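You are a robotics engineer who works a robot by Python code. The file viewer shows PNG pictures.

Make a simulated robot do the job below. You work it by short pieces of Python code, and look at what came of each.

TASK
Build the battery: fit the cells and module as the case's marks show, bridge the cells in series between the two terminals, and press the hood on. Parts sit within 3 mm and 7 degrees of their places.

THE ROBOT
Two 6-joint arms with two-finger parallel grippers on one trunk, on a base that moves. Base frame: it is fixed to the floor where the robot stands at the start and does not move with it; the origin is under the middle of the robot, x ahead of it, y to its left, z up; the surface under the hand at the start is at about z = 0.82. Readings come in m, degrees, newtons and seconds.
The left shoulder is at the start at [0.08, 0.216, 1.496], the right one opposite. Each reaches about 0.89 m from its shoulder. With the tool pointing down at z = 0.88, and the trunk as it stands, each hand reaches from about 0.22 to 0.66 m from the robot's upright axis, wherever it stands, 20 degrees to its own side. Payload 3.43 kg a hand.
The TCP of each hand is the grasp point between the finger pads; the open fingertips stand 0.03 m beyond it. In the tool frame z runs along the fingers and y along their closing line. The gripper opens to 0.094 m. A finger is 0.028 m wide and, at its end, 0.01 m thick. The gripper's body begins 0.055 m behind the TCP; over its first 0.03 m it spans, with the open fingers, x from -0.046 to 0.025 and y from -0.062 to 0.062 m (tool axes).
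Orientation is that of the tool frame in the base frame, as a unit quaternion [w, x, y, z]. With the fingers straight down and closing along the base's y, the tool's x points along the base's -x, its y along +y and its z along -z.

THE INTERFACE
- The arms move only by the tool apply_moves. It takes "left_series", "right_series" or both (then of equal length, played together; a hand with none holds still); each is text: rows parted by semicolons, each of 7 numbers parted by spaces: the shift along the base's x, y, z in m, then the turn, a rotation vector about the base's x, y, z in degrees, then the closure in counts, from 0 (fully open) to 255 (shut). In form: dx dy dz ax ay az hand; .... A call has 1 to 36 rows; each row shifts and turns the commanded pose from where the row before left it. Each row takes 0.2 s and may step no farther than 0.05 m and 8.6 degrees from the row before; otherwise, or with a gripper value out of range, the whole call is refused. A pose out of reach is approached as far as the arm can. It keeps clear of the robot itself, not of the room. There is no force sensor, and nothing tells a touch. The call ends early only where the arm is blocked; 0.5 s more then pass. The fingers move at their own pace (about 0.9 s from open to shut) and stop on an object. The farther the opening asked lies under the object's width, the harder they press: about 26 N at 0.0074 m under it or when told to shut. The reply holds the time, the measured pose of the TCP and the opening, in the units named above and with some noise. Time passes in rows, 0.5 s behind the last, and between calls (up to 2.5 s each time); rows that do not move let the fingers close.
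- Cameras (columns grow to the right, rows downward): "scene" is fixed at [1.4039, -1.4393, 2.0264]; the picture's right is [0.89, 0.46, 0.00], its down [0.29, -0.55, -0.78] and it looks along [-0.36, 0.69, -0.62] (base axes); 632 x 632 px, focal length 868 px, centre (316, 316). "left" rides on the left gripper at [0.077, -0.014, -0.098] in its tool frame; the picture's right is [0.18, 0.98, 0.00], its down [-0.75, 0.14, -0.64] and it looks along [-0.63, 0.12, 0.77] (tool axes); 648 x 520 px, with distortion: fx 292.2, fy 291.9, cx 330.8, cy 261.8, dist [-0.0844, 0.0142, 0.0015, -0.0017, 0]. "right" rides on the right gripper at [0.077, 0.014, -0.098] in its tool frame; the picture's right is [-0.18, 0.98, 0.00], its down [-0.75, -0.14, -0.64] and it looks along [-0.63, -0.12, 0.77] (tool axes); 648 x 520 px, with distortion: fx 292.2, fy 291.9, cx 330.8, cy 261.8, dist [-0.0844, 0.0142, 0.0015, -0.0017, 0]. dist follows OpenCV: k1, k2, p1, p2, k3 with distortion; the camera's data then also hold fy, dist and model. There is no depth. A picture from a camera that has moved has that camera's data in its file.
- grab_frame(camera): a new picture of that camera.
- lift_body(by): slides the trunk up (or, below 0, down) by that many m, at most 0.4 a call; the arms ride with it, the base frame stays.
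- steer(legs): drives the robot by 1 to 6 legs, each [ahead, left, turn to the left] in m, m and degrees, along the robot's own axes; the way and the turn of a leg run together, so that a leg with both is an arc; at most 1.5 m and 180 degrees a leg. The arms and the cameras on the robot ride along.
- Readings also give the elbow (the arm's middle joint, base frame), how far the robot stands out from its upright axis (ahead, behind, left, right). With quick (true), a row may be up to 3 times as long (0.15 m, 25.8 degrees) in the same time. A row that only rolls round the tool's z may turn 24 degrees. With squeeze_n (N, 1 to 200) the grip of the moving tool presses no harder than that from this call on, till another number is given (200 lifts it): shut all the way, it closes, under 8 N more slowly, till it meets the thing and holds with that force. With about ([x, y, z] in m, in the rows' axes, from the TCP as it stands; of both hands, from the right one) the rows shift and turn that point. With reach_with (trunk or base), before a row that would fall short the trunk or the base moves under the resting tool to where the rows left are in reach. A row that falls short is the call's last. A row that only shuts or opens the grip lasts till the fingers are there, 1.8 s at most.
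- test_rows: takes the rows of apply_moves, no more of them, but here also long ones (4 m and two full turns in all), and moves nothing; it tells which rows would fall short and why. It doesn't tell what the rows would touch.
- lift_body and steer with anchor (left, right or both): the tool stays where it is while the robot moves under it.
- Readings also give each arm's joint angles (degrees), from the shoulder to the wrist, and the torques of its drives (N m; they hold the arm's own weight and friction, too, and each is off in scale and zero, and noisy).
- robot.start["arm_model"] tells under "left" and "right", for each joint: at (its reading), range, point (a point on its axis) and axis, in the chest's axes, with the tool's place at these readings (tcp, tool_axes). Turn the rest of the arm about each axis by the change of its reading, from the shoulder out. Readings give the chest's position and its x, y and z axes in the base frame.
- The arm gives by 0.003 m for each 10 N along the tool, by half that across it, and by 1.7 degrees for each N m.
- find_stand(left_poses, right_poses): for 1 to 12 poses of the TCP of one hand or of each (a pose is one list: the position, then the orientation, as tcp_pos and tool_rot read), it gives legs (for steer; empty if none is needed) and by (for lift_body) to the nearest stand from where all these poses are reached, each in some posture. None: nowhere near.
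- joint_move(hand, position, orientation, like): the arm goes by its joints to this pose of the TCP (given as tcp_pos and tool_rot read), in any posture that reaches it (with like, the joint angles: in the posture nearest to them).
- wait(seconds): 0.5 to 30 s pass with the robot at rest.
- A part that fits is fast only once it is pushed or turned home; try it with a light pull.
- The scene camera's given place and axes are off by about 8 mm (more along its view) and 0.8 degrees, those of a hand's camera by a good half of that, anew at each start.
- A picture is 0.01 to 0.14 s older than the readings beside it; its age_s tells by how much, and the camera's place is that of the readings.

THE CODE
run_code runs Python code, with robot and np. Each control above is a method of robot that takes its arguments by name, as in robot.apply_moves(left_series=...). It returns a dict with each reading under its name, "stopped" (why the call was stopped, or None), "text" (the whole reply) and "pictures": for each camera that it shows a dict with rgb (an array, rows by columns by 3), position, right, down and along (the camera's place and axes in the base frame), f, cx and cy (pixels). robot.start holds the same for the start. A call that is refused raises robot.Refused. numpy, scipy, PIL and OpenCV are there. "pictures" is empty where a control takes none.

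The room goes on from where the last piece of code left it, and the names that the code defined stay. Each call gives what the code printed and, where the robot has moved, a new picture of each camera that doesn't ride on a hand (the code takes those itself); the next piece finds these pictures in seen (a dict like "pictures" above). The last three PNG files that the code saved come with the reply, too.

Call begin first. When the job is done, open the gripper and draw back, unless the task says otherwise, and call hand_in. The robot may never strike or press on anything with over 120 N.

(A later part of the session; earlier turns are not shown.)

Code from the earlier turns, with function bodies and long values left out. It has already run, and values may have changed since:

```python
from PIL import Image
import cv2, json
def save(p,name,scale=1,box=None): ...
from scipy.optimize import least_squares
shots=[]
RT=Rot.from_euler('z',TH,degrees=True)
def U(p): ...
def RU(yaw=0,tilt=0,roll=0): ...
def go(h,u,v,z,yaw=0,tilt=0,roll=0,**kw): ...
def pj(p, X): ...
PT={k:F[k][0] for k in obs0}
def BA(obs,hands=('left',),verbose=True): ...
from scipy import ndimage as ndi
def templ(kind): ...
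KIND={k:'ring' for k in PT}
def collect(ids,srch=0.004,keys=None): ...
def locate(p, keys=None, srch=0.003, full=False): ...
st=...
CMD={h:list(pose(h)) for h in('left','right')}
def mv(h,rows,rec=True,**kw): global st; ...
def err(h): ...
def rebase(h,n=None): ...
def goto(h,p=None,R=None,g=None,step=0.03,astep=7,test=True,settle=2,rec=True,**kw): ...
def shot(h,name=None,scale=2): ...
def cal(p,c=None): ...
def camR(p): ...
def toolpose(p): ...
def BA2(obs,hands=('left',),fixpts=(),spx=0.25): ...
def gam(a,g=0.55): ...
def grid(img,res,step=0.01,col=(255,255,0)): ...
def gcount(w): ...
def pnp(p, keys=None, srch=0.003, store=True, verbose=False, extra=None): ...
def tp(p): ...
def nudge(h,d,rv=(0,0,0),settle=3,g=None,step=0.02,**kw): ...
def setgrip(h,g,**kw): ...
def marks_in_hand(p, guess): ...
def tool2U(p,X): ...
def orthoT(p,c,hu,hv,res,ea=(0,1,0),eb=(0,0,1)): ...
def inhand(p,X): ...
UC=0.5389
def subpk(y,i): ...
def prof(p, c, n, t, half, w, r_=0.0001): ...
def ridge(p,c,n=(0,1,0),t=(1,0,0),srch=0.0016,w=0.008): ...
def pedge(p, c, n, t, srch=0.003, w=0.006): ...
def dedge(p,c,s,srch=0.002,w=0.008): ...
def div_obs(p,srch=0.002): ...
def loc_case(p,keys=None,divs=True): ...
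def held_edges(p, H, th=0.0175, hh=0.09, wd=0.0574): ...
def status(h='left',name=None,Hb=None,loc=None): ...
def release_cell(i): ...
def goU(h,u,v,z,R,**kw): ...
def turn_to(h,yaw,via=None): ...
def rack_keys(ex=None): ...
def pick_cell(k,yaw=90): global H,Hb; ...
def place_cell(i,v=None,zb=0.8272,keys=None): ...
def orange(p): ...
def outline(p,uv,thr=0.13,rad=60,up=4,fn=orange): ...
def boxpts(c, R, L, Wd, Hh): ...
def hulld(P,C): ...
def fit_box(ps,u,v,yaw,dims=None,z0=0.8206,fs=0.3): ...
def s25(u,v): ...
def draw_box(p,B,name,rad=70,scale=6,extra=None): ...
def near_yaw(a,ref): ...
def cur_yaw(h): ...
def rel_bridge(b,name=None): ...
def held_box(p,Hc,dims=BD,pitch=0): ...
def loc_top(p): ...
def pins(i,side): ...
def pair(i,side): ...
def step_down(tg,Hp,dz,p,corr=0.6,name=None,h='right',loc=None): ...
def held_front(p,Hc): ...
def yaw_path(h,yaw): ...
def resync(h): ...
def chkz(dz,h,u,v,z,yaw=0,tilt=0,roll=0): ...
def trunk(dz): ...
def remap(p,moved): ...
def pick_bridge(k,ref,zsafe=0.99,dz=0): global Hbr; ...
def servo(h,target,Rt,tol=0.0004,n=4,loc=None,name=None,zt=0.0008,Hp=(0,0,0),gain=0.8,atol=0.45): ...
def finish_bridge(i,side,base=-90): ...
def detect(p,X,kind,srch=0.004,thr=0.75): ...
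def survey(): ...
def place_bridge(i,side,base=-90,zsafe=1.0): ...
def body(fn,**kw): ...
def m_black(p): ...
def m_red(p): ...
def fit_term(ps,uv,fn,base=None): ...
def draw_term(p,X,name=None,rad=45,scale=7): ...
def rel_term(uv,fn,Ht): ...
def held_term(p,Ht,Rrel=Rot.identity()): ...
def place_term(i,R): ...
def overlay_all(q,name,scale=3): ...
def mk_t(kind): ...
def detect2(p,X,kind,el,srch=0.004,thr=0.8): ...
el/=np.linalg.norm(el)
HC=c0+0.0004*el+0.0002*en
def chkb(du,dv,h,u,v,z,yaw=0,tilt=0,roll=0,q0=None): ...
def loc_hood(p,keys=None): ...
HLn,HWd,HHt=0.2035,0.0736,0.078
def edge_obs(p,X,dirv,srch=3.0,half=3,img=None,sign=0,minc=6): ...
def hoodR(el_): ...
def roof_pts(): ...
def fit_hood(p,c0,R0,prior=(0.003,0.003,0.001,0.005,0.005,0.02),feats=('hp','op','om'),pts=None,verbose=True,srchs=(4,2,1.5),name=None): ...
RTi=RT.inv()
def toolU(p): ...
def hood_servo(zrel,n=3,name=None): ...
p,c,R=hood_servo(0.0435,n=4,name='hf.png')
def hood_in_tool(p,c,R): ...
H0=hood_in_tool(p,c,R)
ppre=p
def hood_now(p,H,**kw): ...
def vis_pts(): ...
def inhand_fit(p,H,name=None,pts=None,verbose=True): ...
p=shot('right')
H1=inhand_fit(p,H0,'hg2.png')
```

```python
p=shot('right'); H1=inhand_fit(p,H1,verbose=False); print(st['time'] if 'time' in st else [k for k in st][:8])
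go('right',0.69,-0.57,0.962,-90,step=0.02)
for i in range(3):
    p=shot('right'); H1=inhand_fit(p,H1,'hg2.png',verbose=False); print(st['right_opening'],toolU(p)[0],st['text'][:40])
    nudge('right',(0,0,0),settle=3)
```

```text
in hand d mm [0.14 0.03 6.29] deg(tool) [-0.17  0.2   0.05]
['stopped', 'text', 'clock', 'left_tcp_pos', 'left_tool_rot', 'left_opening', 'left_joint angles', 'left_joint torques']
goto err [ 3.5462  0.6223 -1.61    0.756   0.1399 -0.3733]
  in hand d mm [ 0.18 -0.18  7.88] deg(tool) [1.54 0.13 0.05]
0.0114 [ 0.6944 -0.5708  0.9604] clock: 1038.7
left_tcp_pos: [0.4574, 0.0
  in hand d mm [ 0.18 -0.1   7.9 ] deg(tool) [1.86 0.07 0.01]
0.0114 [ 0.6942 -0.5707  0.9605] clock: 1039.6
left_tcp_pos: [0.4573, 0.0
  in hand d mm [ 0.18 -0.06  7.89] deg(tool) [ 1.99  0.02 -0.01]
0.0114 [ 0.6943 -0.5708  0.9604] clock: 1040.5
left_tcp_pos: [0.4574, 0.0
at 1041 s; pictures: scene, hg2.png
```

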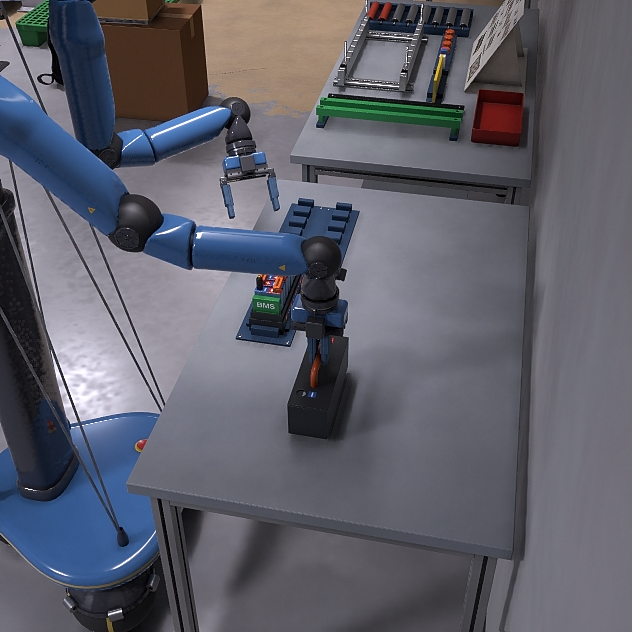

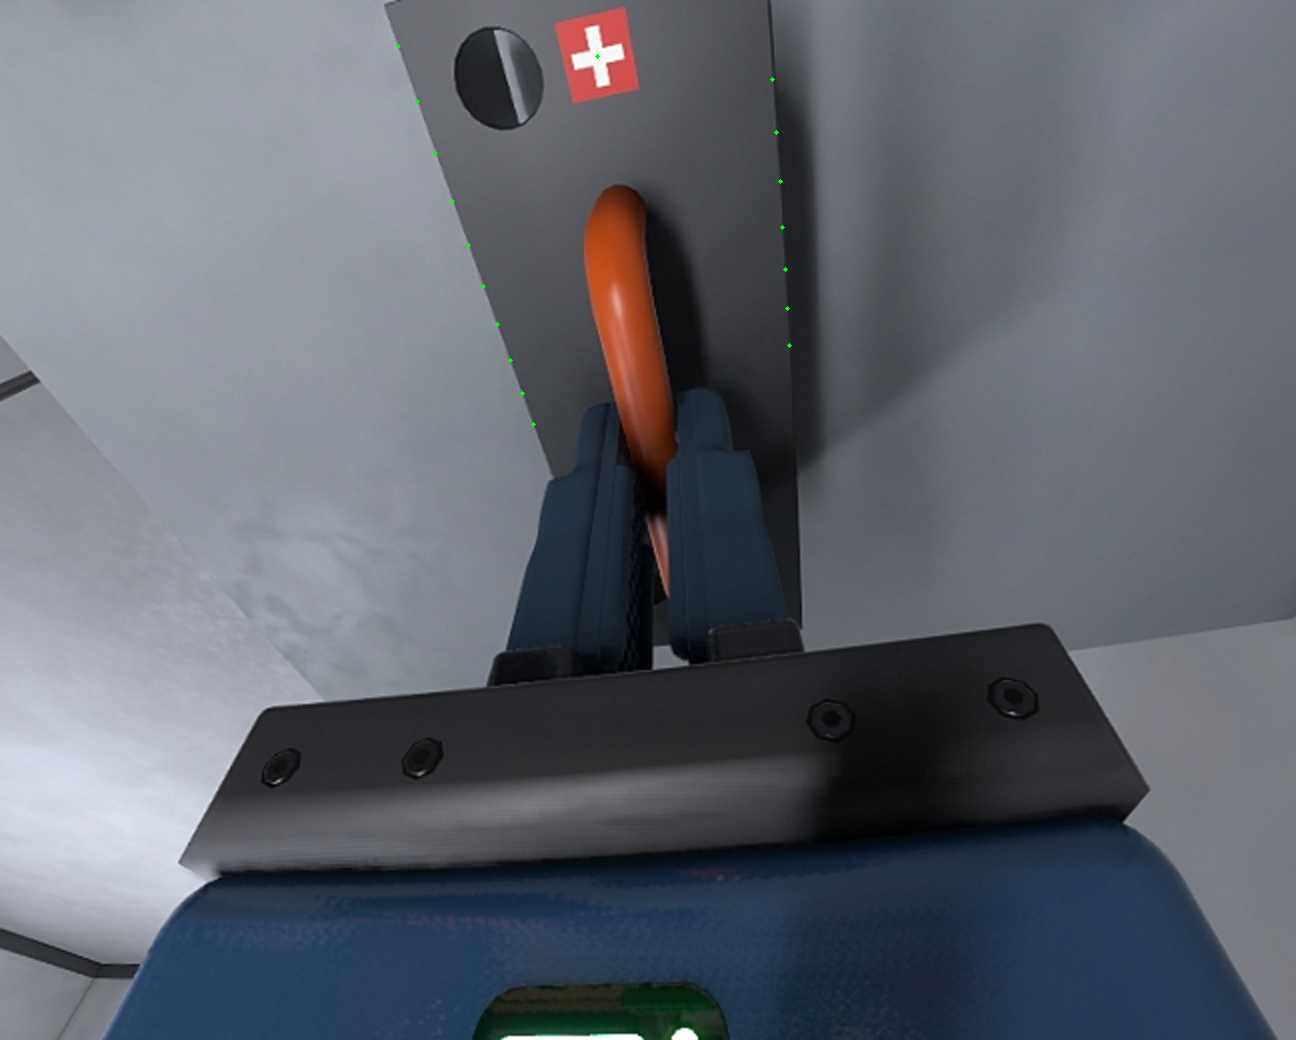

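```python
def hfeat(p):
    im=p['rgb'].astype(np.float32)
    # red square, handle tip, left edge
    sub=im[0:60,265:330]; m=np.clip((sub[...,0]-sub[...,2])/60,0,1); w=np.clip((sub.min(2)-120)/60,0,1)*(ndi.binary_fill_holes(m>0.5))
    mm=np.maximum(m,ndi.binary_erosion(ndi.binary_fill_holes(m>0.5),iterations=2)); cy,cx=ndi.center_of_mass(mm)
    sub=im[85:190,280:345]; o=np.clip(((sub[...,0]-sub[...,2])/(sub[...,0]+10)-0.15)/0.35,0,1)
    row=o[65:85]; xc=(row*np.arange(row.shape[1])).sum()/row.sum()
    col=o[:20,26:33].mean(1); top=85+20-col.sum()
    e=[]
    for y in (40,120,200):
        x0=int(np.interp(y,[40,120,200],[204,232,262])); pr=im[y-1:y+2,x0-12:x0+12].mean((0,2)); g=-ndi.gaussian_filter1d(pr,0.8,order=1); i=2+g[2:-2].argmax(); e.append(x0-12+subpk(g,i))
    return np.round([265+cx,cy,np.sqrt(mm.sum()),280+xc,row.sum()/20,top]+e,2)
for q in [s_ for s_ in shots[-12:] if s_['hand']=='right']: print(q['id'],round(q['open'],4),hfeat(q))
print('moves')
for k in range(2):
    nudge('right',(0.02,0.03,0.015),step=0.015,settle=0); nudge('right',(-0.02,-0.03,-0.015),step=0.015)
    p=shot('right'); print(st['clock'],st['right_opening'],hfeat(p))
```

```text
464 0.0942 [304.59  27.85  33.09 320.75  25.27  85.   206.95 242.57 271.04]
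465 0.0942 [303.51  28.04  33.25 320.64  25.38  85.   213.17 241.53 271.15]
466 0.0942 [296.74  27.62  40.91 310.77  33.17  94.26 198.9  227.95 257.63]
467 0.0243 [296.75  27.65  41.07 311.12  34.09  94.42 198.79 227.87 257.52]
468 0.0114 [296.86  27.55  40.91 311.06  34.03  94.05 199.36 228.17 257.8 ]
469 0.0114 [296.93  27.52  40.8  311.08  33.91  94.04 199.39 228.26 257.81]
470 0.0114 [298.44  27.2   39.37 312.4   30.9   92.59 204.69 233.13 262.02]
472 0.0114 [298.43  27.2   39.33 312.38  30.91  92.58 204.69 233.13 262.04]
473 0.0114 [298.43  27.19  39.39 312.45  31.05  92.62 204.67 233.11 262.04]
474 0.0114 [298.44  27.19  39.41 312.44  31.04  92.59 204.72 233.15 262.03]
475 0.0114 [298.45  27.2   39.4  312.45  31.06  92.6  204.68 233.15 262.04]
moves
1043.7 0.0114 [298.46  27.18  39.37 312.48  31.08  92.6  204.64 233.16 262.03]
1045.9 0.0114 [298.47  27.18  39.29 312.48  31.09  92.55 204.65 233.18 262.04]
at 1046 s; pictures: scene
```

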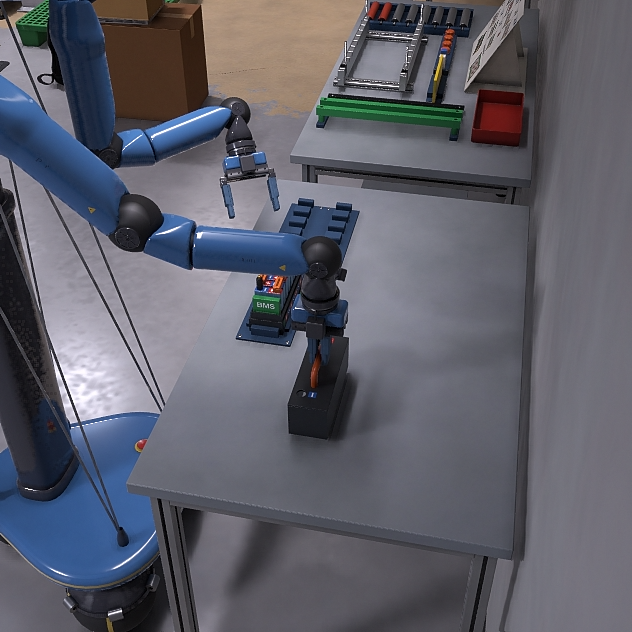

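```python
H1=inhand_fit(shots[470],(H0[0]+[0,0,0.006],H0[1]))
nudge('right',(0,0,0.137),(-0.72,-0.12,0.42),step=0.012,settle=0)
Rp=CMD['right'][1]
goU('right',0.645,-0.43,1.099,Rp,step=0.015,settle=0)
goU('right',0.59,-0.345,1.099,Rp,step=0.015,settle=2)
p=shot('right'); print(hfeat(p),hood_now(p,H1)[0],st['right_joint angles'])
pl=shot('left','hl2.png')
```

```text
hood fit {np.str_('L-1'): (10, -0.01, 0.04), np.str_('L1'): (9, -0.01, 0.04)} ['hp'] [ 0.01 -0.  ]
  in hand d mm [0.14 0.04 6.28] deg(tool) [-0.15  0.19  0.05]
goto err [ 2.8461 -0.0101 -1.75    0.9715  0.1688 -0.2203]
goto err [ 2.3919 -0.619  -0.88    0.9715  0.1688 -0.2203]
[295.68  28.3   41.24 312.84  32.22  92.77 204.73 233.26 262.05] [ 0.5949 -0.3511  1.049 ] [-34.0, 34.6, 0.0, 78.0, 0.2, -112.5, 123.7]
at 1053 s; pictures: scene, hl2.png
```

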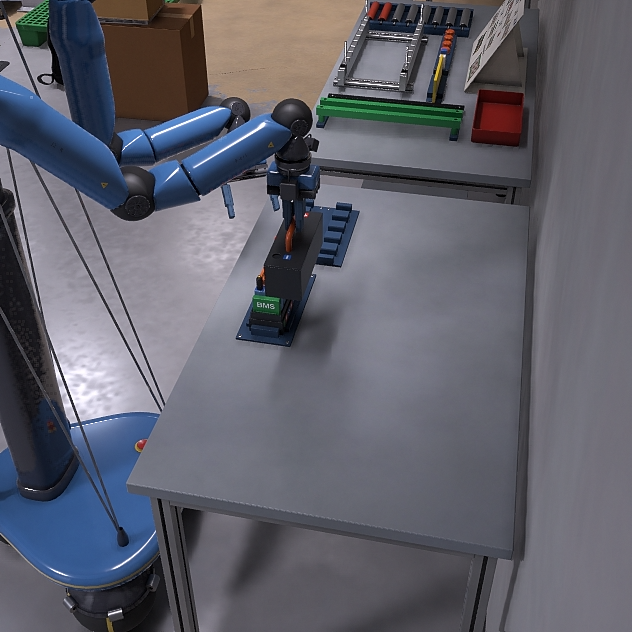

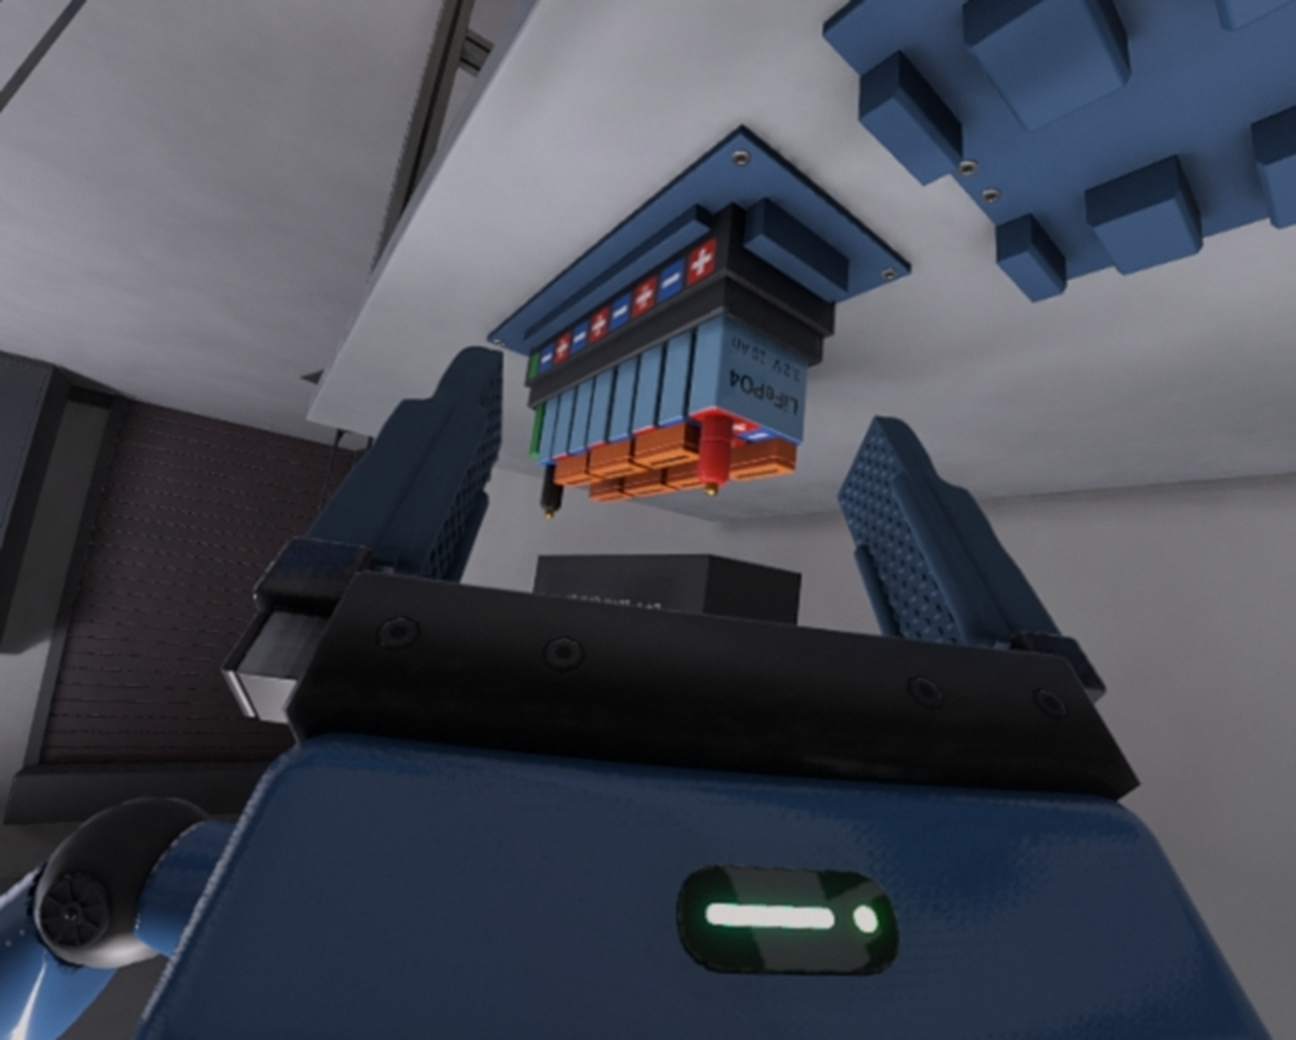

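```python
goU('right',0.5385-0.003,-0.2908+0.0015,1.098,Rp,step=0.012,settle=3)
p=shot('right','hr3.png'); c,R=hood_now(p,H1); Rseat=hoodR([0,-1,0])
print(hfeat(p),c,(R*Rseat.inv()).as_rotvec(degrees=True),st['right_joint angles'])
pl=shot('left'); print(pnp(pl,keys=['s1','s2','s4','r1','r2'],verbose=True),pl.get('d'))
VCc=-0.2950
def draw_lines(p,segs,name,box,sc=4,gm=0.6,flip=True):
    x0,y0,x1,y1=box; im=(255*(p['rgb'][y0:y1,x0:x1]/255.)**gm).astype(np.uint8); im=cv2.resize(im,None,fx=sc,fy=sc,interpolation=cv2.INTER_CUBIC)
    for a,b,col in segs:
        n=max(2,int(np.linalg.norm(np.array(a)-b)/0.004)); q=((pj(p,np.linspace(a,b,n))-[x0,y0]+0.5)*sc-0.5).round().astype(int)
        for k in q: cv2.circle(im,tuple(map(int,k)),1,col,-1)
    if flip: im=im[::-1,::-1]
    if name: Image.fromarray(im).save(name)
    return im
def hood_segs(c,R,col=(0,255,0)):
    P=lambda a,b,z:c+R.apply([a*HLn/2,b*HWd/2,-z*HHt])
    # near side is hood y=-1 (holes side); plus end is x=-1
    return [(P(-1,-1,1),P(1,-1,1),col),(P(-1,-1,1),P(-1,1,1),col),(P(-1,-1,1),P(-1,-1,0),col),(P(1,-1,1),P(1,-1,0),col),(P(-1,1,1),P(-1,1,0),col),(P(-1,-1,0),P(1,-1,0),col),(P(-1,-1,0),P(-1,1,0),col)]
case_segs=hood_segs(np.array([UC,VCc,0.8595]),Rseat,(255,255,0))[2:]
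draw_lines(pl,hood_segs(c,R)+case_segs,'hl3.png',(230,50,470,330));
```

```text
goto err [ 4.1182 -3.6478 -2.3     0.9715  0.1688 -0.2203]
[298.44  27.18  39.41 312.8   32.24  92.81 204.63 233.14 262.07] [ 0.54   -0.2966  1.047 ] [ 0.6407 -0.0675  0.1416] [-42.2, 32.9, 0.0, 80.8, 0.2, -113.5, 131.9]
['s4', 'r1']
(2, 0.12) [ 0.0001 -0.0001 -0.0003 -0.0001  0.0001  0.0009]
at 1055 s; pictures: scene, hr3.png, hl3.png
```

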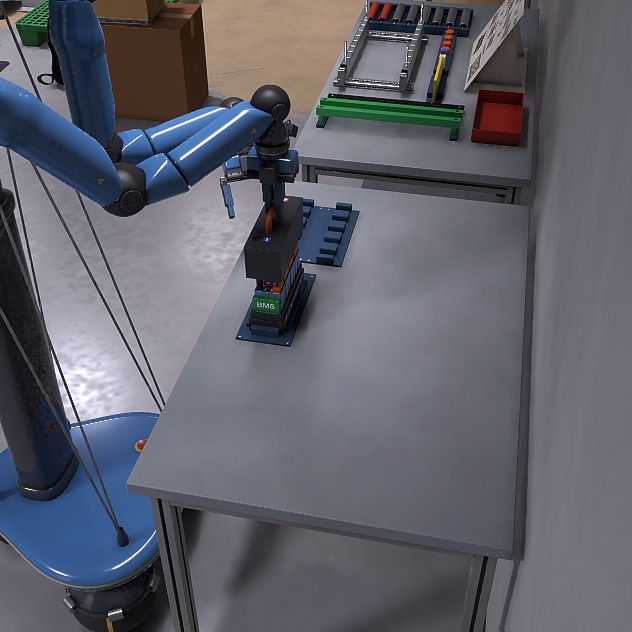

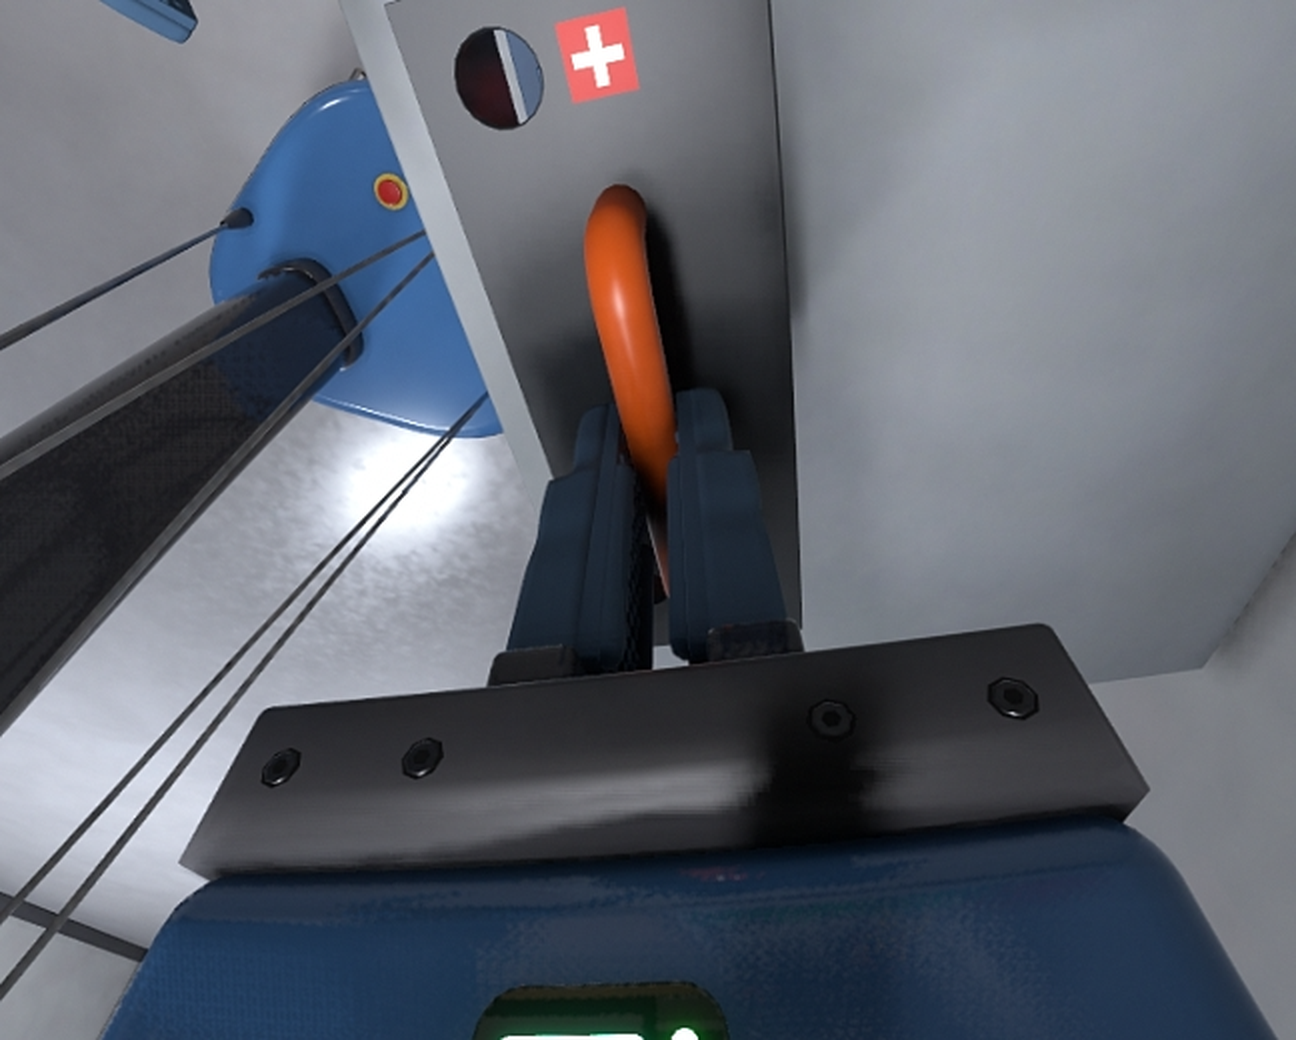

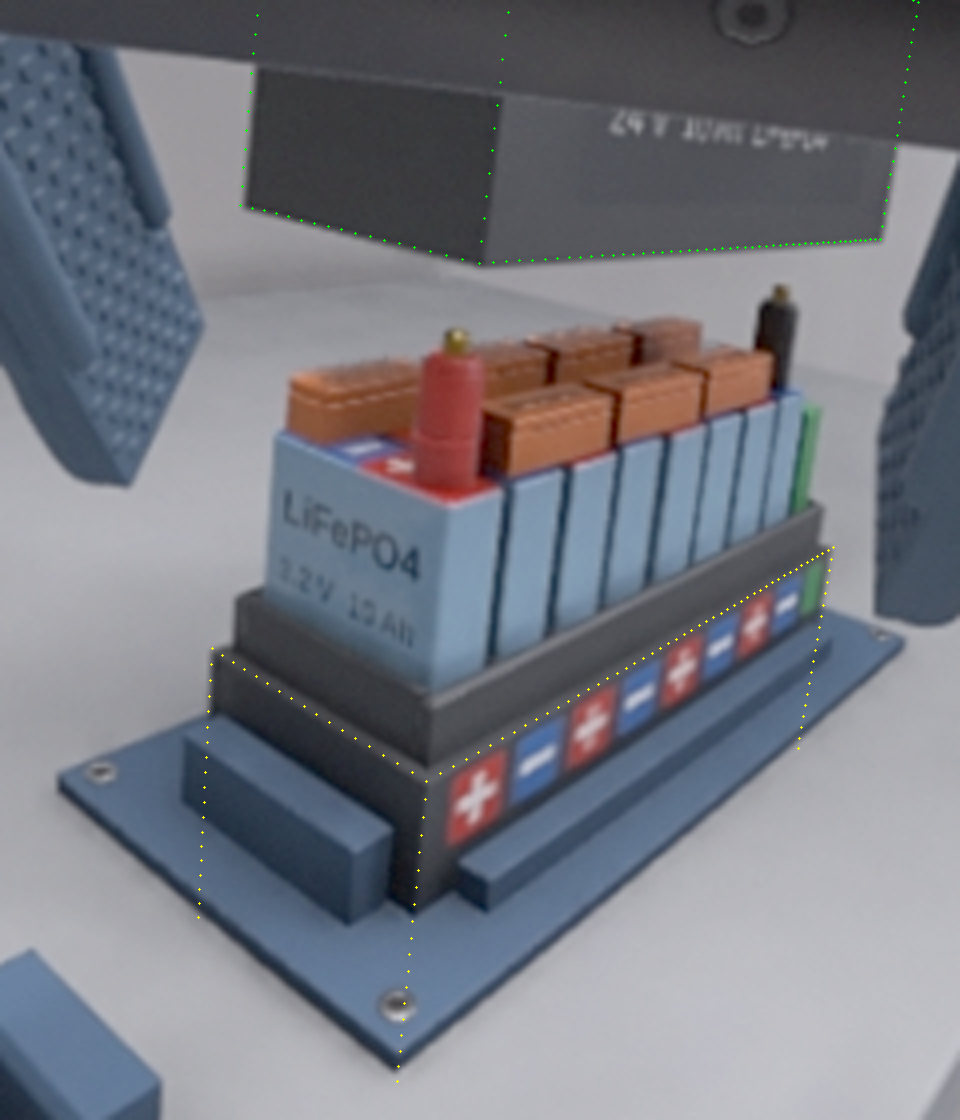

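```python
def body_line_y(x): return 287+(x-178)*(329-287)/(533-178)-4   # upper border of own gripper body in left picture
def side_pts(c,R,pl):
    P=[]
    for x in np.arange(-0.097,0.098,0.008): P.append((np.array([x,-HWd/2,-HHt]),np.array([1.,0,0]),'Bn'))
    for y in np.arange(-0.032,0.033,0.006): P.append((np.array([-HLn/2,y,-HHt]),np.array([0,1.,0]),'Be'))
    for z in np.arange(-0.073,-0.003,0.005):
        for a,b,k in((-1,-1,'Vc'),(1,-1,'Vn'),(-1,1,'Vf')): P.append((np.array([a*HLn/2,b*HWd/2,z]),np.array([0,0,1.]),k))
    for x in np.arange(-0.097,0.098,0.012): P.append((np.array([x,HWd/2,0]),np.array([1.,0,0]),'Tf'))
    for y in np.arange(-0.032,0.033,0.008): P.append((np.array([HLn/2,y,0]),np.array([0,1.,0]),'Te'))
    cam=U(cal(pl)['position']); out=[]
    for a in P:
        X=c+R.apply(a[0]); uv=pj(pl,X)
        if a[2][0]=='T' and cam[2]<c[2]+0.02: continue
        if uv[1]<body_line_y(uv[0])-3 and 256<uv[0]<416: out.append(a)
    return out
TG=np.array([UC,VCc])
def look(name=None,verbose=False):
    global p,pl,c,R,cl,Rl
    p=shot('right'); c,R=hood_now(p,H1)
    pl=shot('left'); pl.update({k:PL0[k] for k in('position','right','down','along','d')})
    cl,Rl=fit_hood(pl,c,R,prior=(0.001,0.001,0.001,0.006,0.01,0.004),feats=(),pts=side_pts(c,R,pl),verbose=verbose,srchs=(2.5,1.5))
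    f=lambda c,R:(np.round((c+R.apply([0,0,-HHt])-[UC,VCc,0.8595])*1000,1),np.round((R*Rseat.inv()).as_rotvec(degrees=True),2))
    print('rim by reading',*f(c,R),'| by left',*f(cl,Rl),'| lag',np.round(err('right')[:3],1),'tq',st['right_joint torques'][:6],'edge',hfeat(p)[5:])
    if name: draw_lines(pl,hood_segs(cl,Rl),name,(230,50,470,330))
# fix the left camera's pose on the case's plate and body
def loc_left(p):
    p.pop('d',None); im=p['rgb'].astype(np.float32)
    for sr in(2.5,1.5):
        E=[];F=[]
        for k in('s1','s2','s4','r1','r2'):
            d=detect(p,PT[k],KIND[k],0.0025,0.5)
            if d is not None: F.append((PT[k],d,k))
        L=[((UC-0.06005,v,0.824),(0,1,0),'pn') for v in np.arange(-0.175,-0.42,-0.012)]
        L+=[((UC-HWd/2,VCc+HLn/2,z),(0,0,1),'vc') for z in np.arange(0.83,0.856,0.005)]
        L+=[((UC+HWd/2,VCc+HLn/2,z),(0,0,1),'vf') for z in np.arange(0.848,0.857,0.004)]
        L+=[((UC-HWd/2,VCc-HLn/2,z),(0,0,1),'vn') for z in np.arange(0.846,0.857,0.005)]
        for X,d,k in L:
            o=edge_obs(p,np.array(X),d,sr,half=2,img=im,minc=3)
            if o is not None: E.append((X,o[0],o[1],k))
        def f(x):
            p['d']=x; r=[x/np.array([0.0007]*3+[0.0013]*3)]
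            r.append(((pj(p,np.array([a[0] for a in E])).reshape(-1,2)-np.array([a[1] for a in E]))*np.array([a[2] for a in E])).sum(1)/np.array([1.5 if a[3]=='pn' else 0.7 for a in E]))
            r.append((pj(p,np.array([a[0] for a in F])).reshape(-1,2)-np.array([a[1] for a in F])).ravel()/0.25)
            return np.concatenate(r)
        s=least_squares(f,p.get('d',np.zeros(6)),x_scale=0.001,loss='soft_l1',f_scale=1.5); f(s.x)
    ks=np.array([a[3] for a in E]); r=s.fun[6:6+len(E)]*np.array([1.5 if a[3]=='pn' else 0.7 for a in E])
    print({str(k):(int((ks==k).sum()),round(float(np.median(r[ks==k])),2)) for k in set(ks)},[a[2] for a in F],np.round(s.fun[6+len(E):]*0.25,2),np.round(s.x*1000,2))
PL0=shot('left'); loc_left(PL0)
look(verbose=True)
nudge('right',(-0.001,0.0008,-0.008),(-0.5,0.05,-0.1),step=0.004)
look('hl3.png',True)
```

```text
{'vc': (6, 0.24), 'vn': (3, 0.38), 'vf': (3, 0.26), 'pn': (10, 1.32)} ['s2', 's4', 'r1', 'r2'] [ 0.47  0.02  0.14  0.   -0.21 -0.03 -0.02 -0.17] [ 0.38  0.06 -0.52 -0.96 -0.09  0.79]
  hood fit {np.str_('Be'): (11, 0.0, 0.05), np.str_('Bn'): (22, -0.02, 0.03), np.str_('Vc'): (5, -0.04, 0.05), np.str_('Vf'): (5, 0.02, 0.01)} [] []
rim by reading [  1.2  -0.7 109.5] [ 0.64 -0.07  0.14] | by left [  0.7  -0.9 108.5] [ 0.6  -0.18  0.23] | lag [ 4.1 -3.6 -2.3] tq [-1.12, 20.57, -1.86, 10.66, -0.12, -0.16] edge [ 92.85 204.61 233.14 262.06]
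  hood fit {np.str_('Be'): (11, -0.05, 0.03), np.str_('Bn'): (22, -0.01, 0.04), np.str_('Vc'): (7, 0.03, 0.04), np.str_('Vf'): (6, 0.02, 0.03)} [] []
rim by reading [ -0.8  -0.2 102.7] [ 0.13 -0.1   0.22] | by left [ -0.6  -0.  101.7] [ 0.04 -0.37  0.24] | lag [ 3.4 -1.7 -0.2] tq [-1.34, 20.98, -1.95, 10.85, -0.15, -0.2] edge [ 92.88 204.61 233.13 262.06]
at 1056 s; pictures: scene, hl3.png
```

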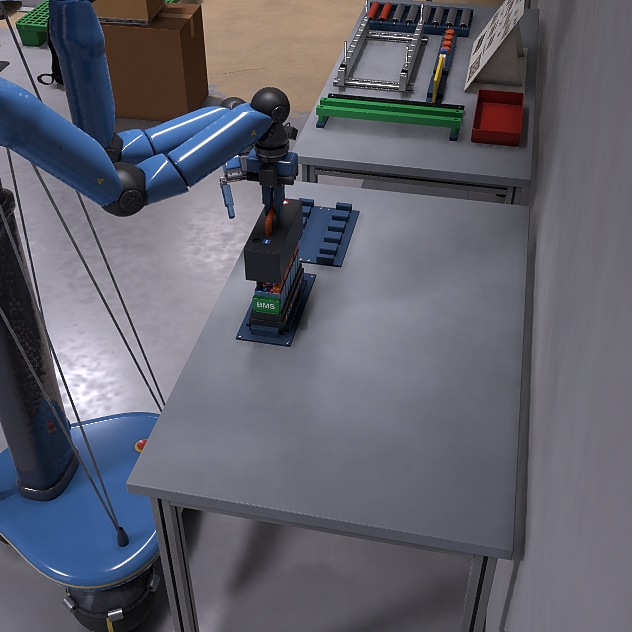

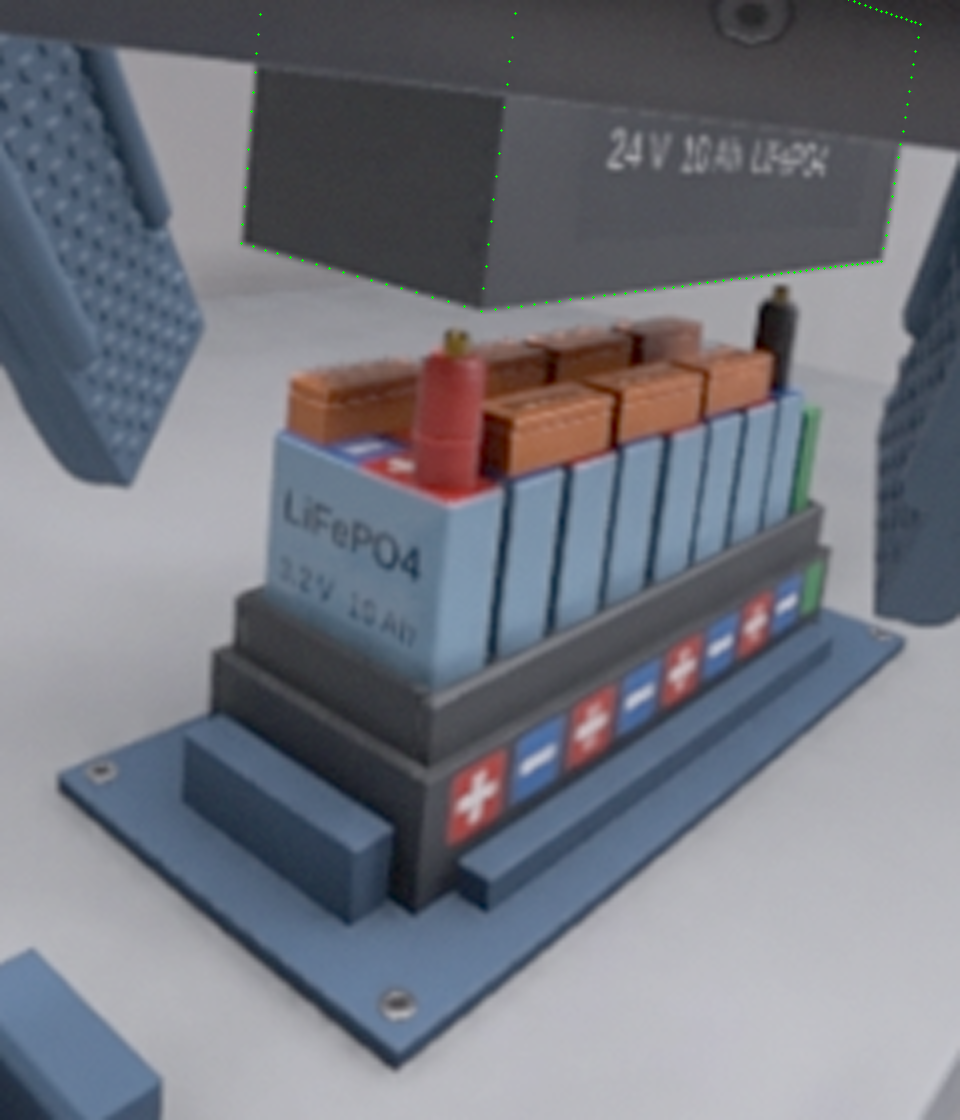

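```python
def rim(c,R): return c+R.apply([0,0,-HHt])-[UC,VCc,0.8595]
def down(dz,name=None,corr=0.6,rc=0.5,step=0.003):
    e=-(0.35*rim(c,R)+0.65*rim(cl,Rl)); a=-0.5*((R*Rseat.inv()).as_rotvec(degrees=True)+(Rl*Rseat.inv()).as_rotvec(degrees=True))
    assert np.abs(e[:2]).max()<0.0025
    z0=rim(cl,Rl)[2]
    nudge('right',(e[0]*corr,e[1]*corr,dz),a*rc*(np.abs(a)>0.15),step=step); look(name)
    return rim(cl,Rl)[2]-z0-dz
for dz in(-0.014,-0.011,-0.010,-0.012,-0.015,-0.015):
    l=down(dz,'hl3.png')
    if l>0.002: print('lagging',l); break
save(p,'hr3.png',2)
```

```text
rim by reading [-1.2  0.7 87.3] [0.13 0.32 0.2 ] | by left [-0.9  0.3 87.3] [-0.1  -0.05  0.11] | lag [ 3.7 -1.6 -1.5] tq [-1.43, 20.93, -1.76, 11.11, -0.14, -0.2] edge [ 92.87 204.65 233.17 262.05]
rim by reading [ 0.9  0.2 76.2] [0.08 0.35 0.22] | by left [ 0.9  0.6 75.2] [-0.06  0.11  0.18] | lag [ 5.  -0.8 -1.1] tq [-1.41, 20.74, -1.82, 11.16, -0.13, -0.22] edge [ 92.86 204.6  233.16 262.04]
rim by reading [ 0.7 -2.2 66.1] [-0.5   0.2  -0.24] | by left [ 0.3 -1.3 64.9] [-0.47  0.25 -0.24] | lag [ 3.7 -0.7 -2. ] tq [-1.3, 20.92, -1.8, 11.23, -0.14, -0.19] edge [ 92.88 204.65 233.14 262.05]
rim by reading [ 1.2  0.  54.5] [ 0.25 -0.2  -0.22] | by left [ 0.9  0.7 53.7] [ 0.18 -0.18 -0.2 ] | lag [ 4.7 -1.2 -0.9] tq [-1.38, 20.59, -1.7, 11.23, -0.11, -0.19] edge [ 92.84 204.62 233.14 262.05]
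rim by reading [-0.5  0.8 40.9] [ 0.08 -0.12  0.21] | by left [-0.5  0.5 38. ] [0.24 0.06 0.38] | lag [ 2.8 -1.5 -1.1] tq [-1.35, 20.29, -1.74, 11.28, -0.15, -0.2] edge [ 92.82 204.61 233.14 262.07]
rim by reading [-0.2  0.1 25. ] [ 0.09 -0.13  0.19] | by left [ 0.6 -0.1 22.7] [ 0.14 -0.07  0.3 ] | lag [ 3.3 -1.3 -0.7] tq [-1.41, 20.14, -1.87, 11.21, -0.11, -0.21] edge [ 92.83 204.65 233.14 262.07]
at 1067 s; pictures: scene, hl3.png, hr3.png
```

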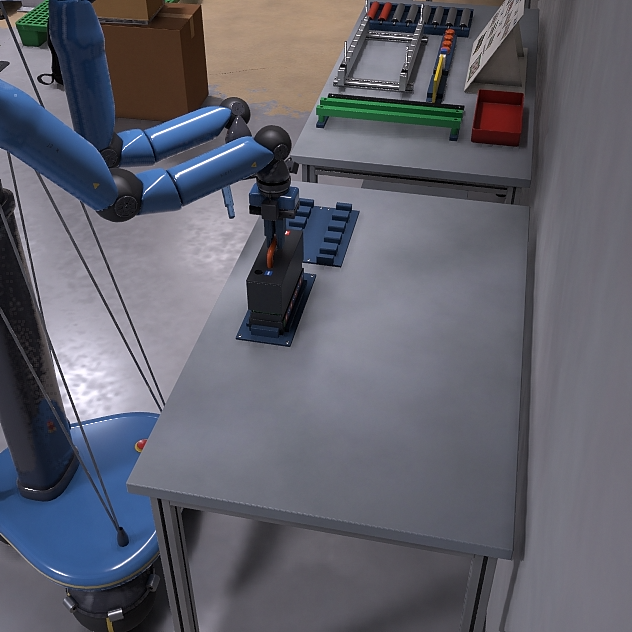

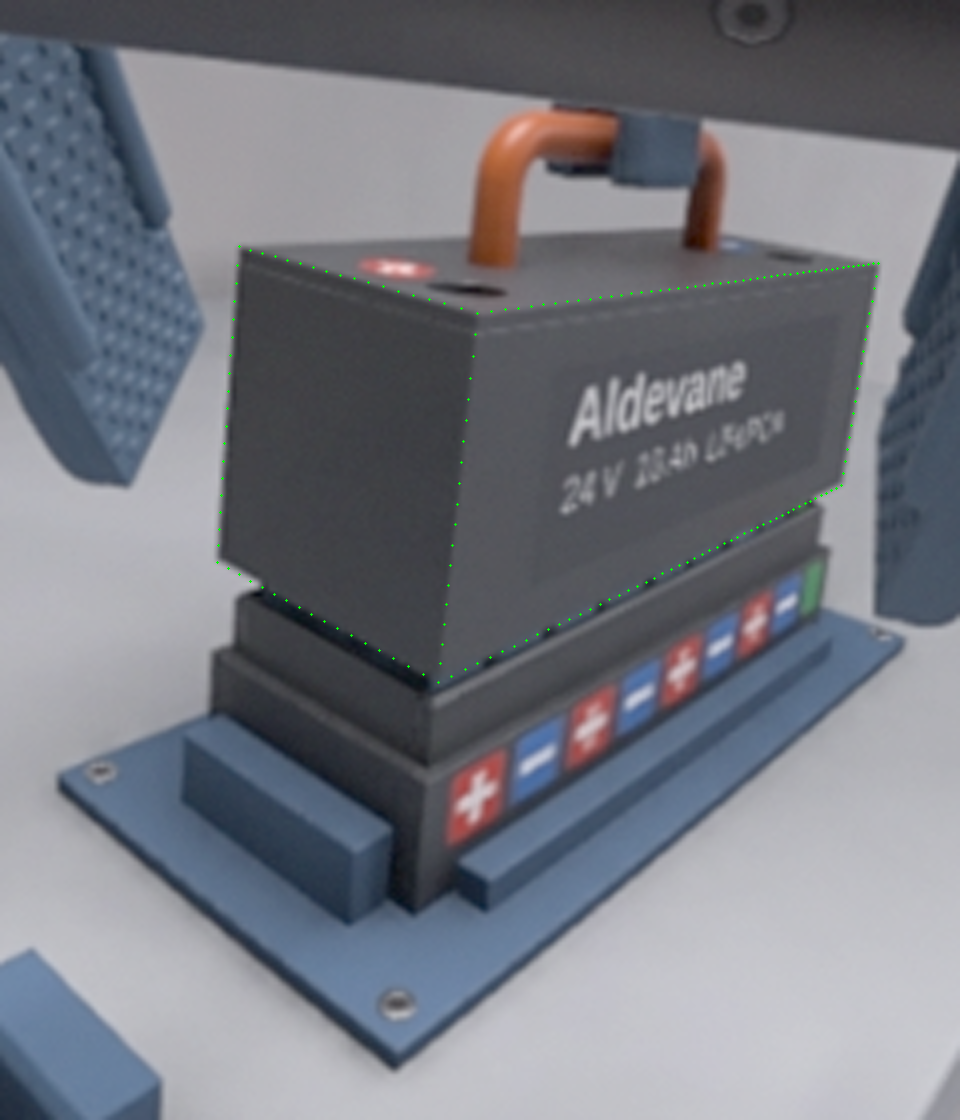

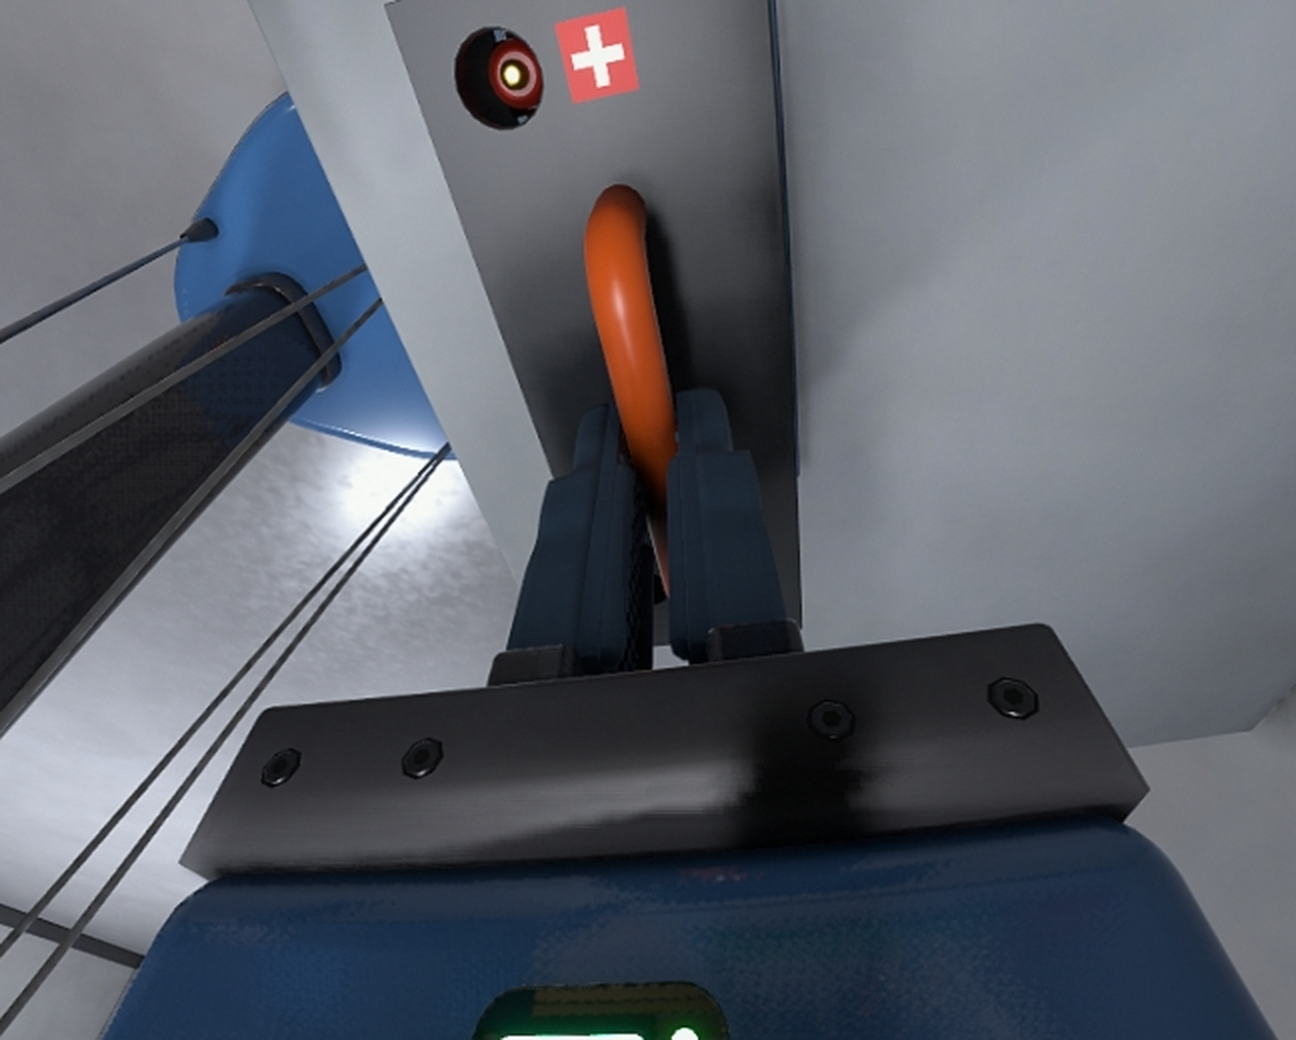

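```python
for dz in(-0.004,-0.004,-0.004,-0.004,-0.003,-0.003):
    l=down(dz,'hl3.png',corr=0.4,rc=0.3,step=0.002)
    if st['right_joint torques'][1]<17.5 or rim(c,R)[2]<0.0005: print('contact'); break
save(p,'hr3.png',2)
```

```text
rim by reading [ 0.4  0.9 20. ] [ 0.18 -0.15 -0.27] | by left [-0.1 -0.  18.6] [ 0.16  0.03 -0.24] | lag [ 4.3 -2.2 -1. ] tq [-1.37, 20.65, -1.75, 11.27, -0.14, -0.19] edge [ 92.85 204.67 233.14 262.07]
rim by reading [-0.6  0.2 16.4] [ 0.11 -0.04 -0.26] | by left [-0.1  0.1 15. ] [ 0.15  0.01 -0.23] | lag [ 4.6 -0.7 -1.4] tq [-1.3, 20.73, -1.93, 11.04, -0.13, -0.2] edge [ 92.85 204.63 233.14 262.05]
rim by reading [-2.1 -1.  12.4] [0.01 0.07 0.01] | by left [-0.1 -0.3 11.2] [ 0.14 -0.6   0.18] | lag [ 3.1 -1.3 -1.9] tq [-1.98, 19.71, -1.87, 10.93, 0.07, -0.42] edge [ 92.7  205.6  234.1  263.05]
rim by reading [-0.8 -0.7 10. ] [ 0.01  0.3  -0.16] | by left [ 0.7 -0.3  7.5] [ 0.12 -0.55 -0.02] | lag [ 3.8 -2.1 -0.8] tq [-1.41, 20.48, -1.66, 11.08, -0.12, -0.2] edge [ 92.67 205.85 234.3  263.21]
rim by reading [-2.6 -0.2  5.8] [ 0.04  0.31 -0.2 ] | by left [0.5 0.1 4. ] [ 0.26 -0.46 -0.  ] | lag [ 3.5 -0.4 -1. ] tq [-1.42, 20.13, -1.87, 11.33, -0.13, -0.22] edge [ 92.64 205.93 234.31 263.23]
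rim by reading [-1.4 -0.7  2.3] [-0.1   0.4  -0.21] | by left [0.2 0.1 0.5] [ 0.19 -0.56 -0.1 ] | lag [ 2.8 -0.6 -2.6] tq [-1.07, 20.72, -1.82, 11.38, -0.15, -0.17] edge [ 92.7  205.98 234.44 263.23]
at 1075 s; pictures: scene, hl3.png, hr3.png
```

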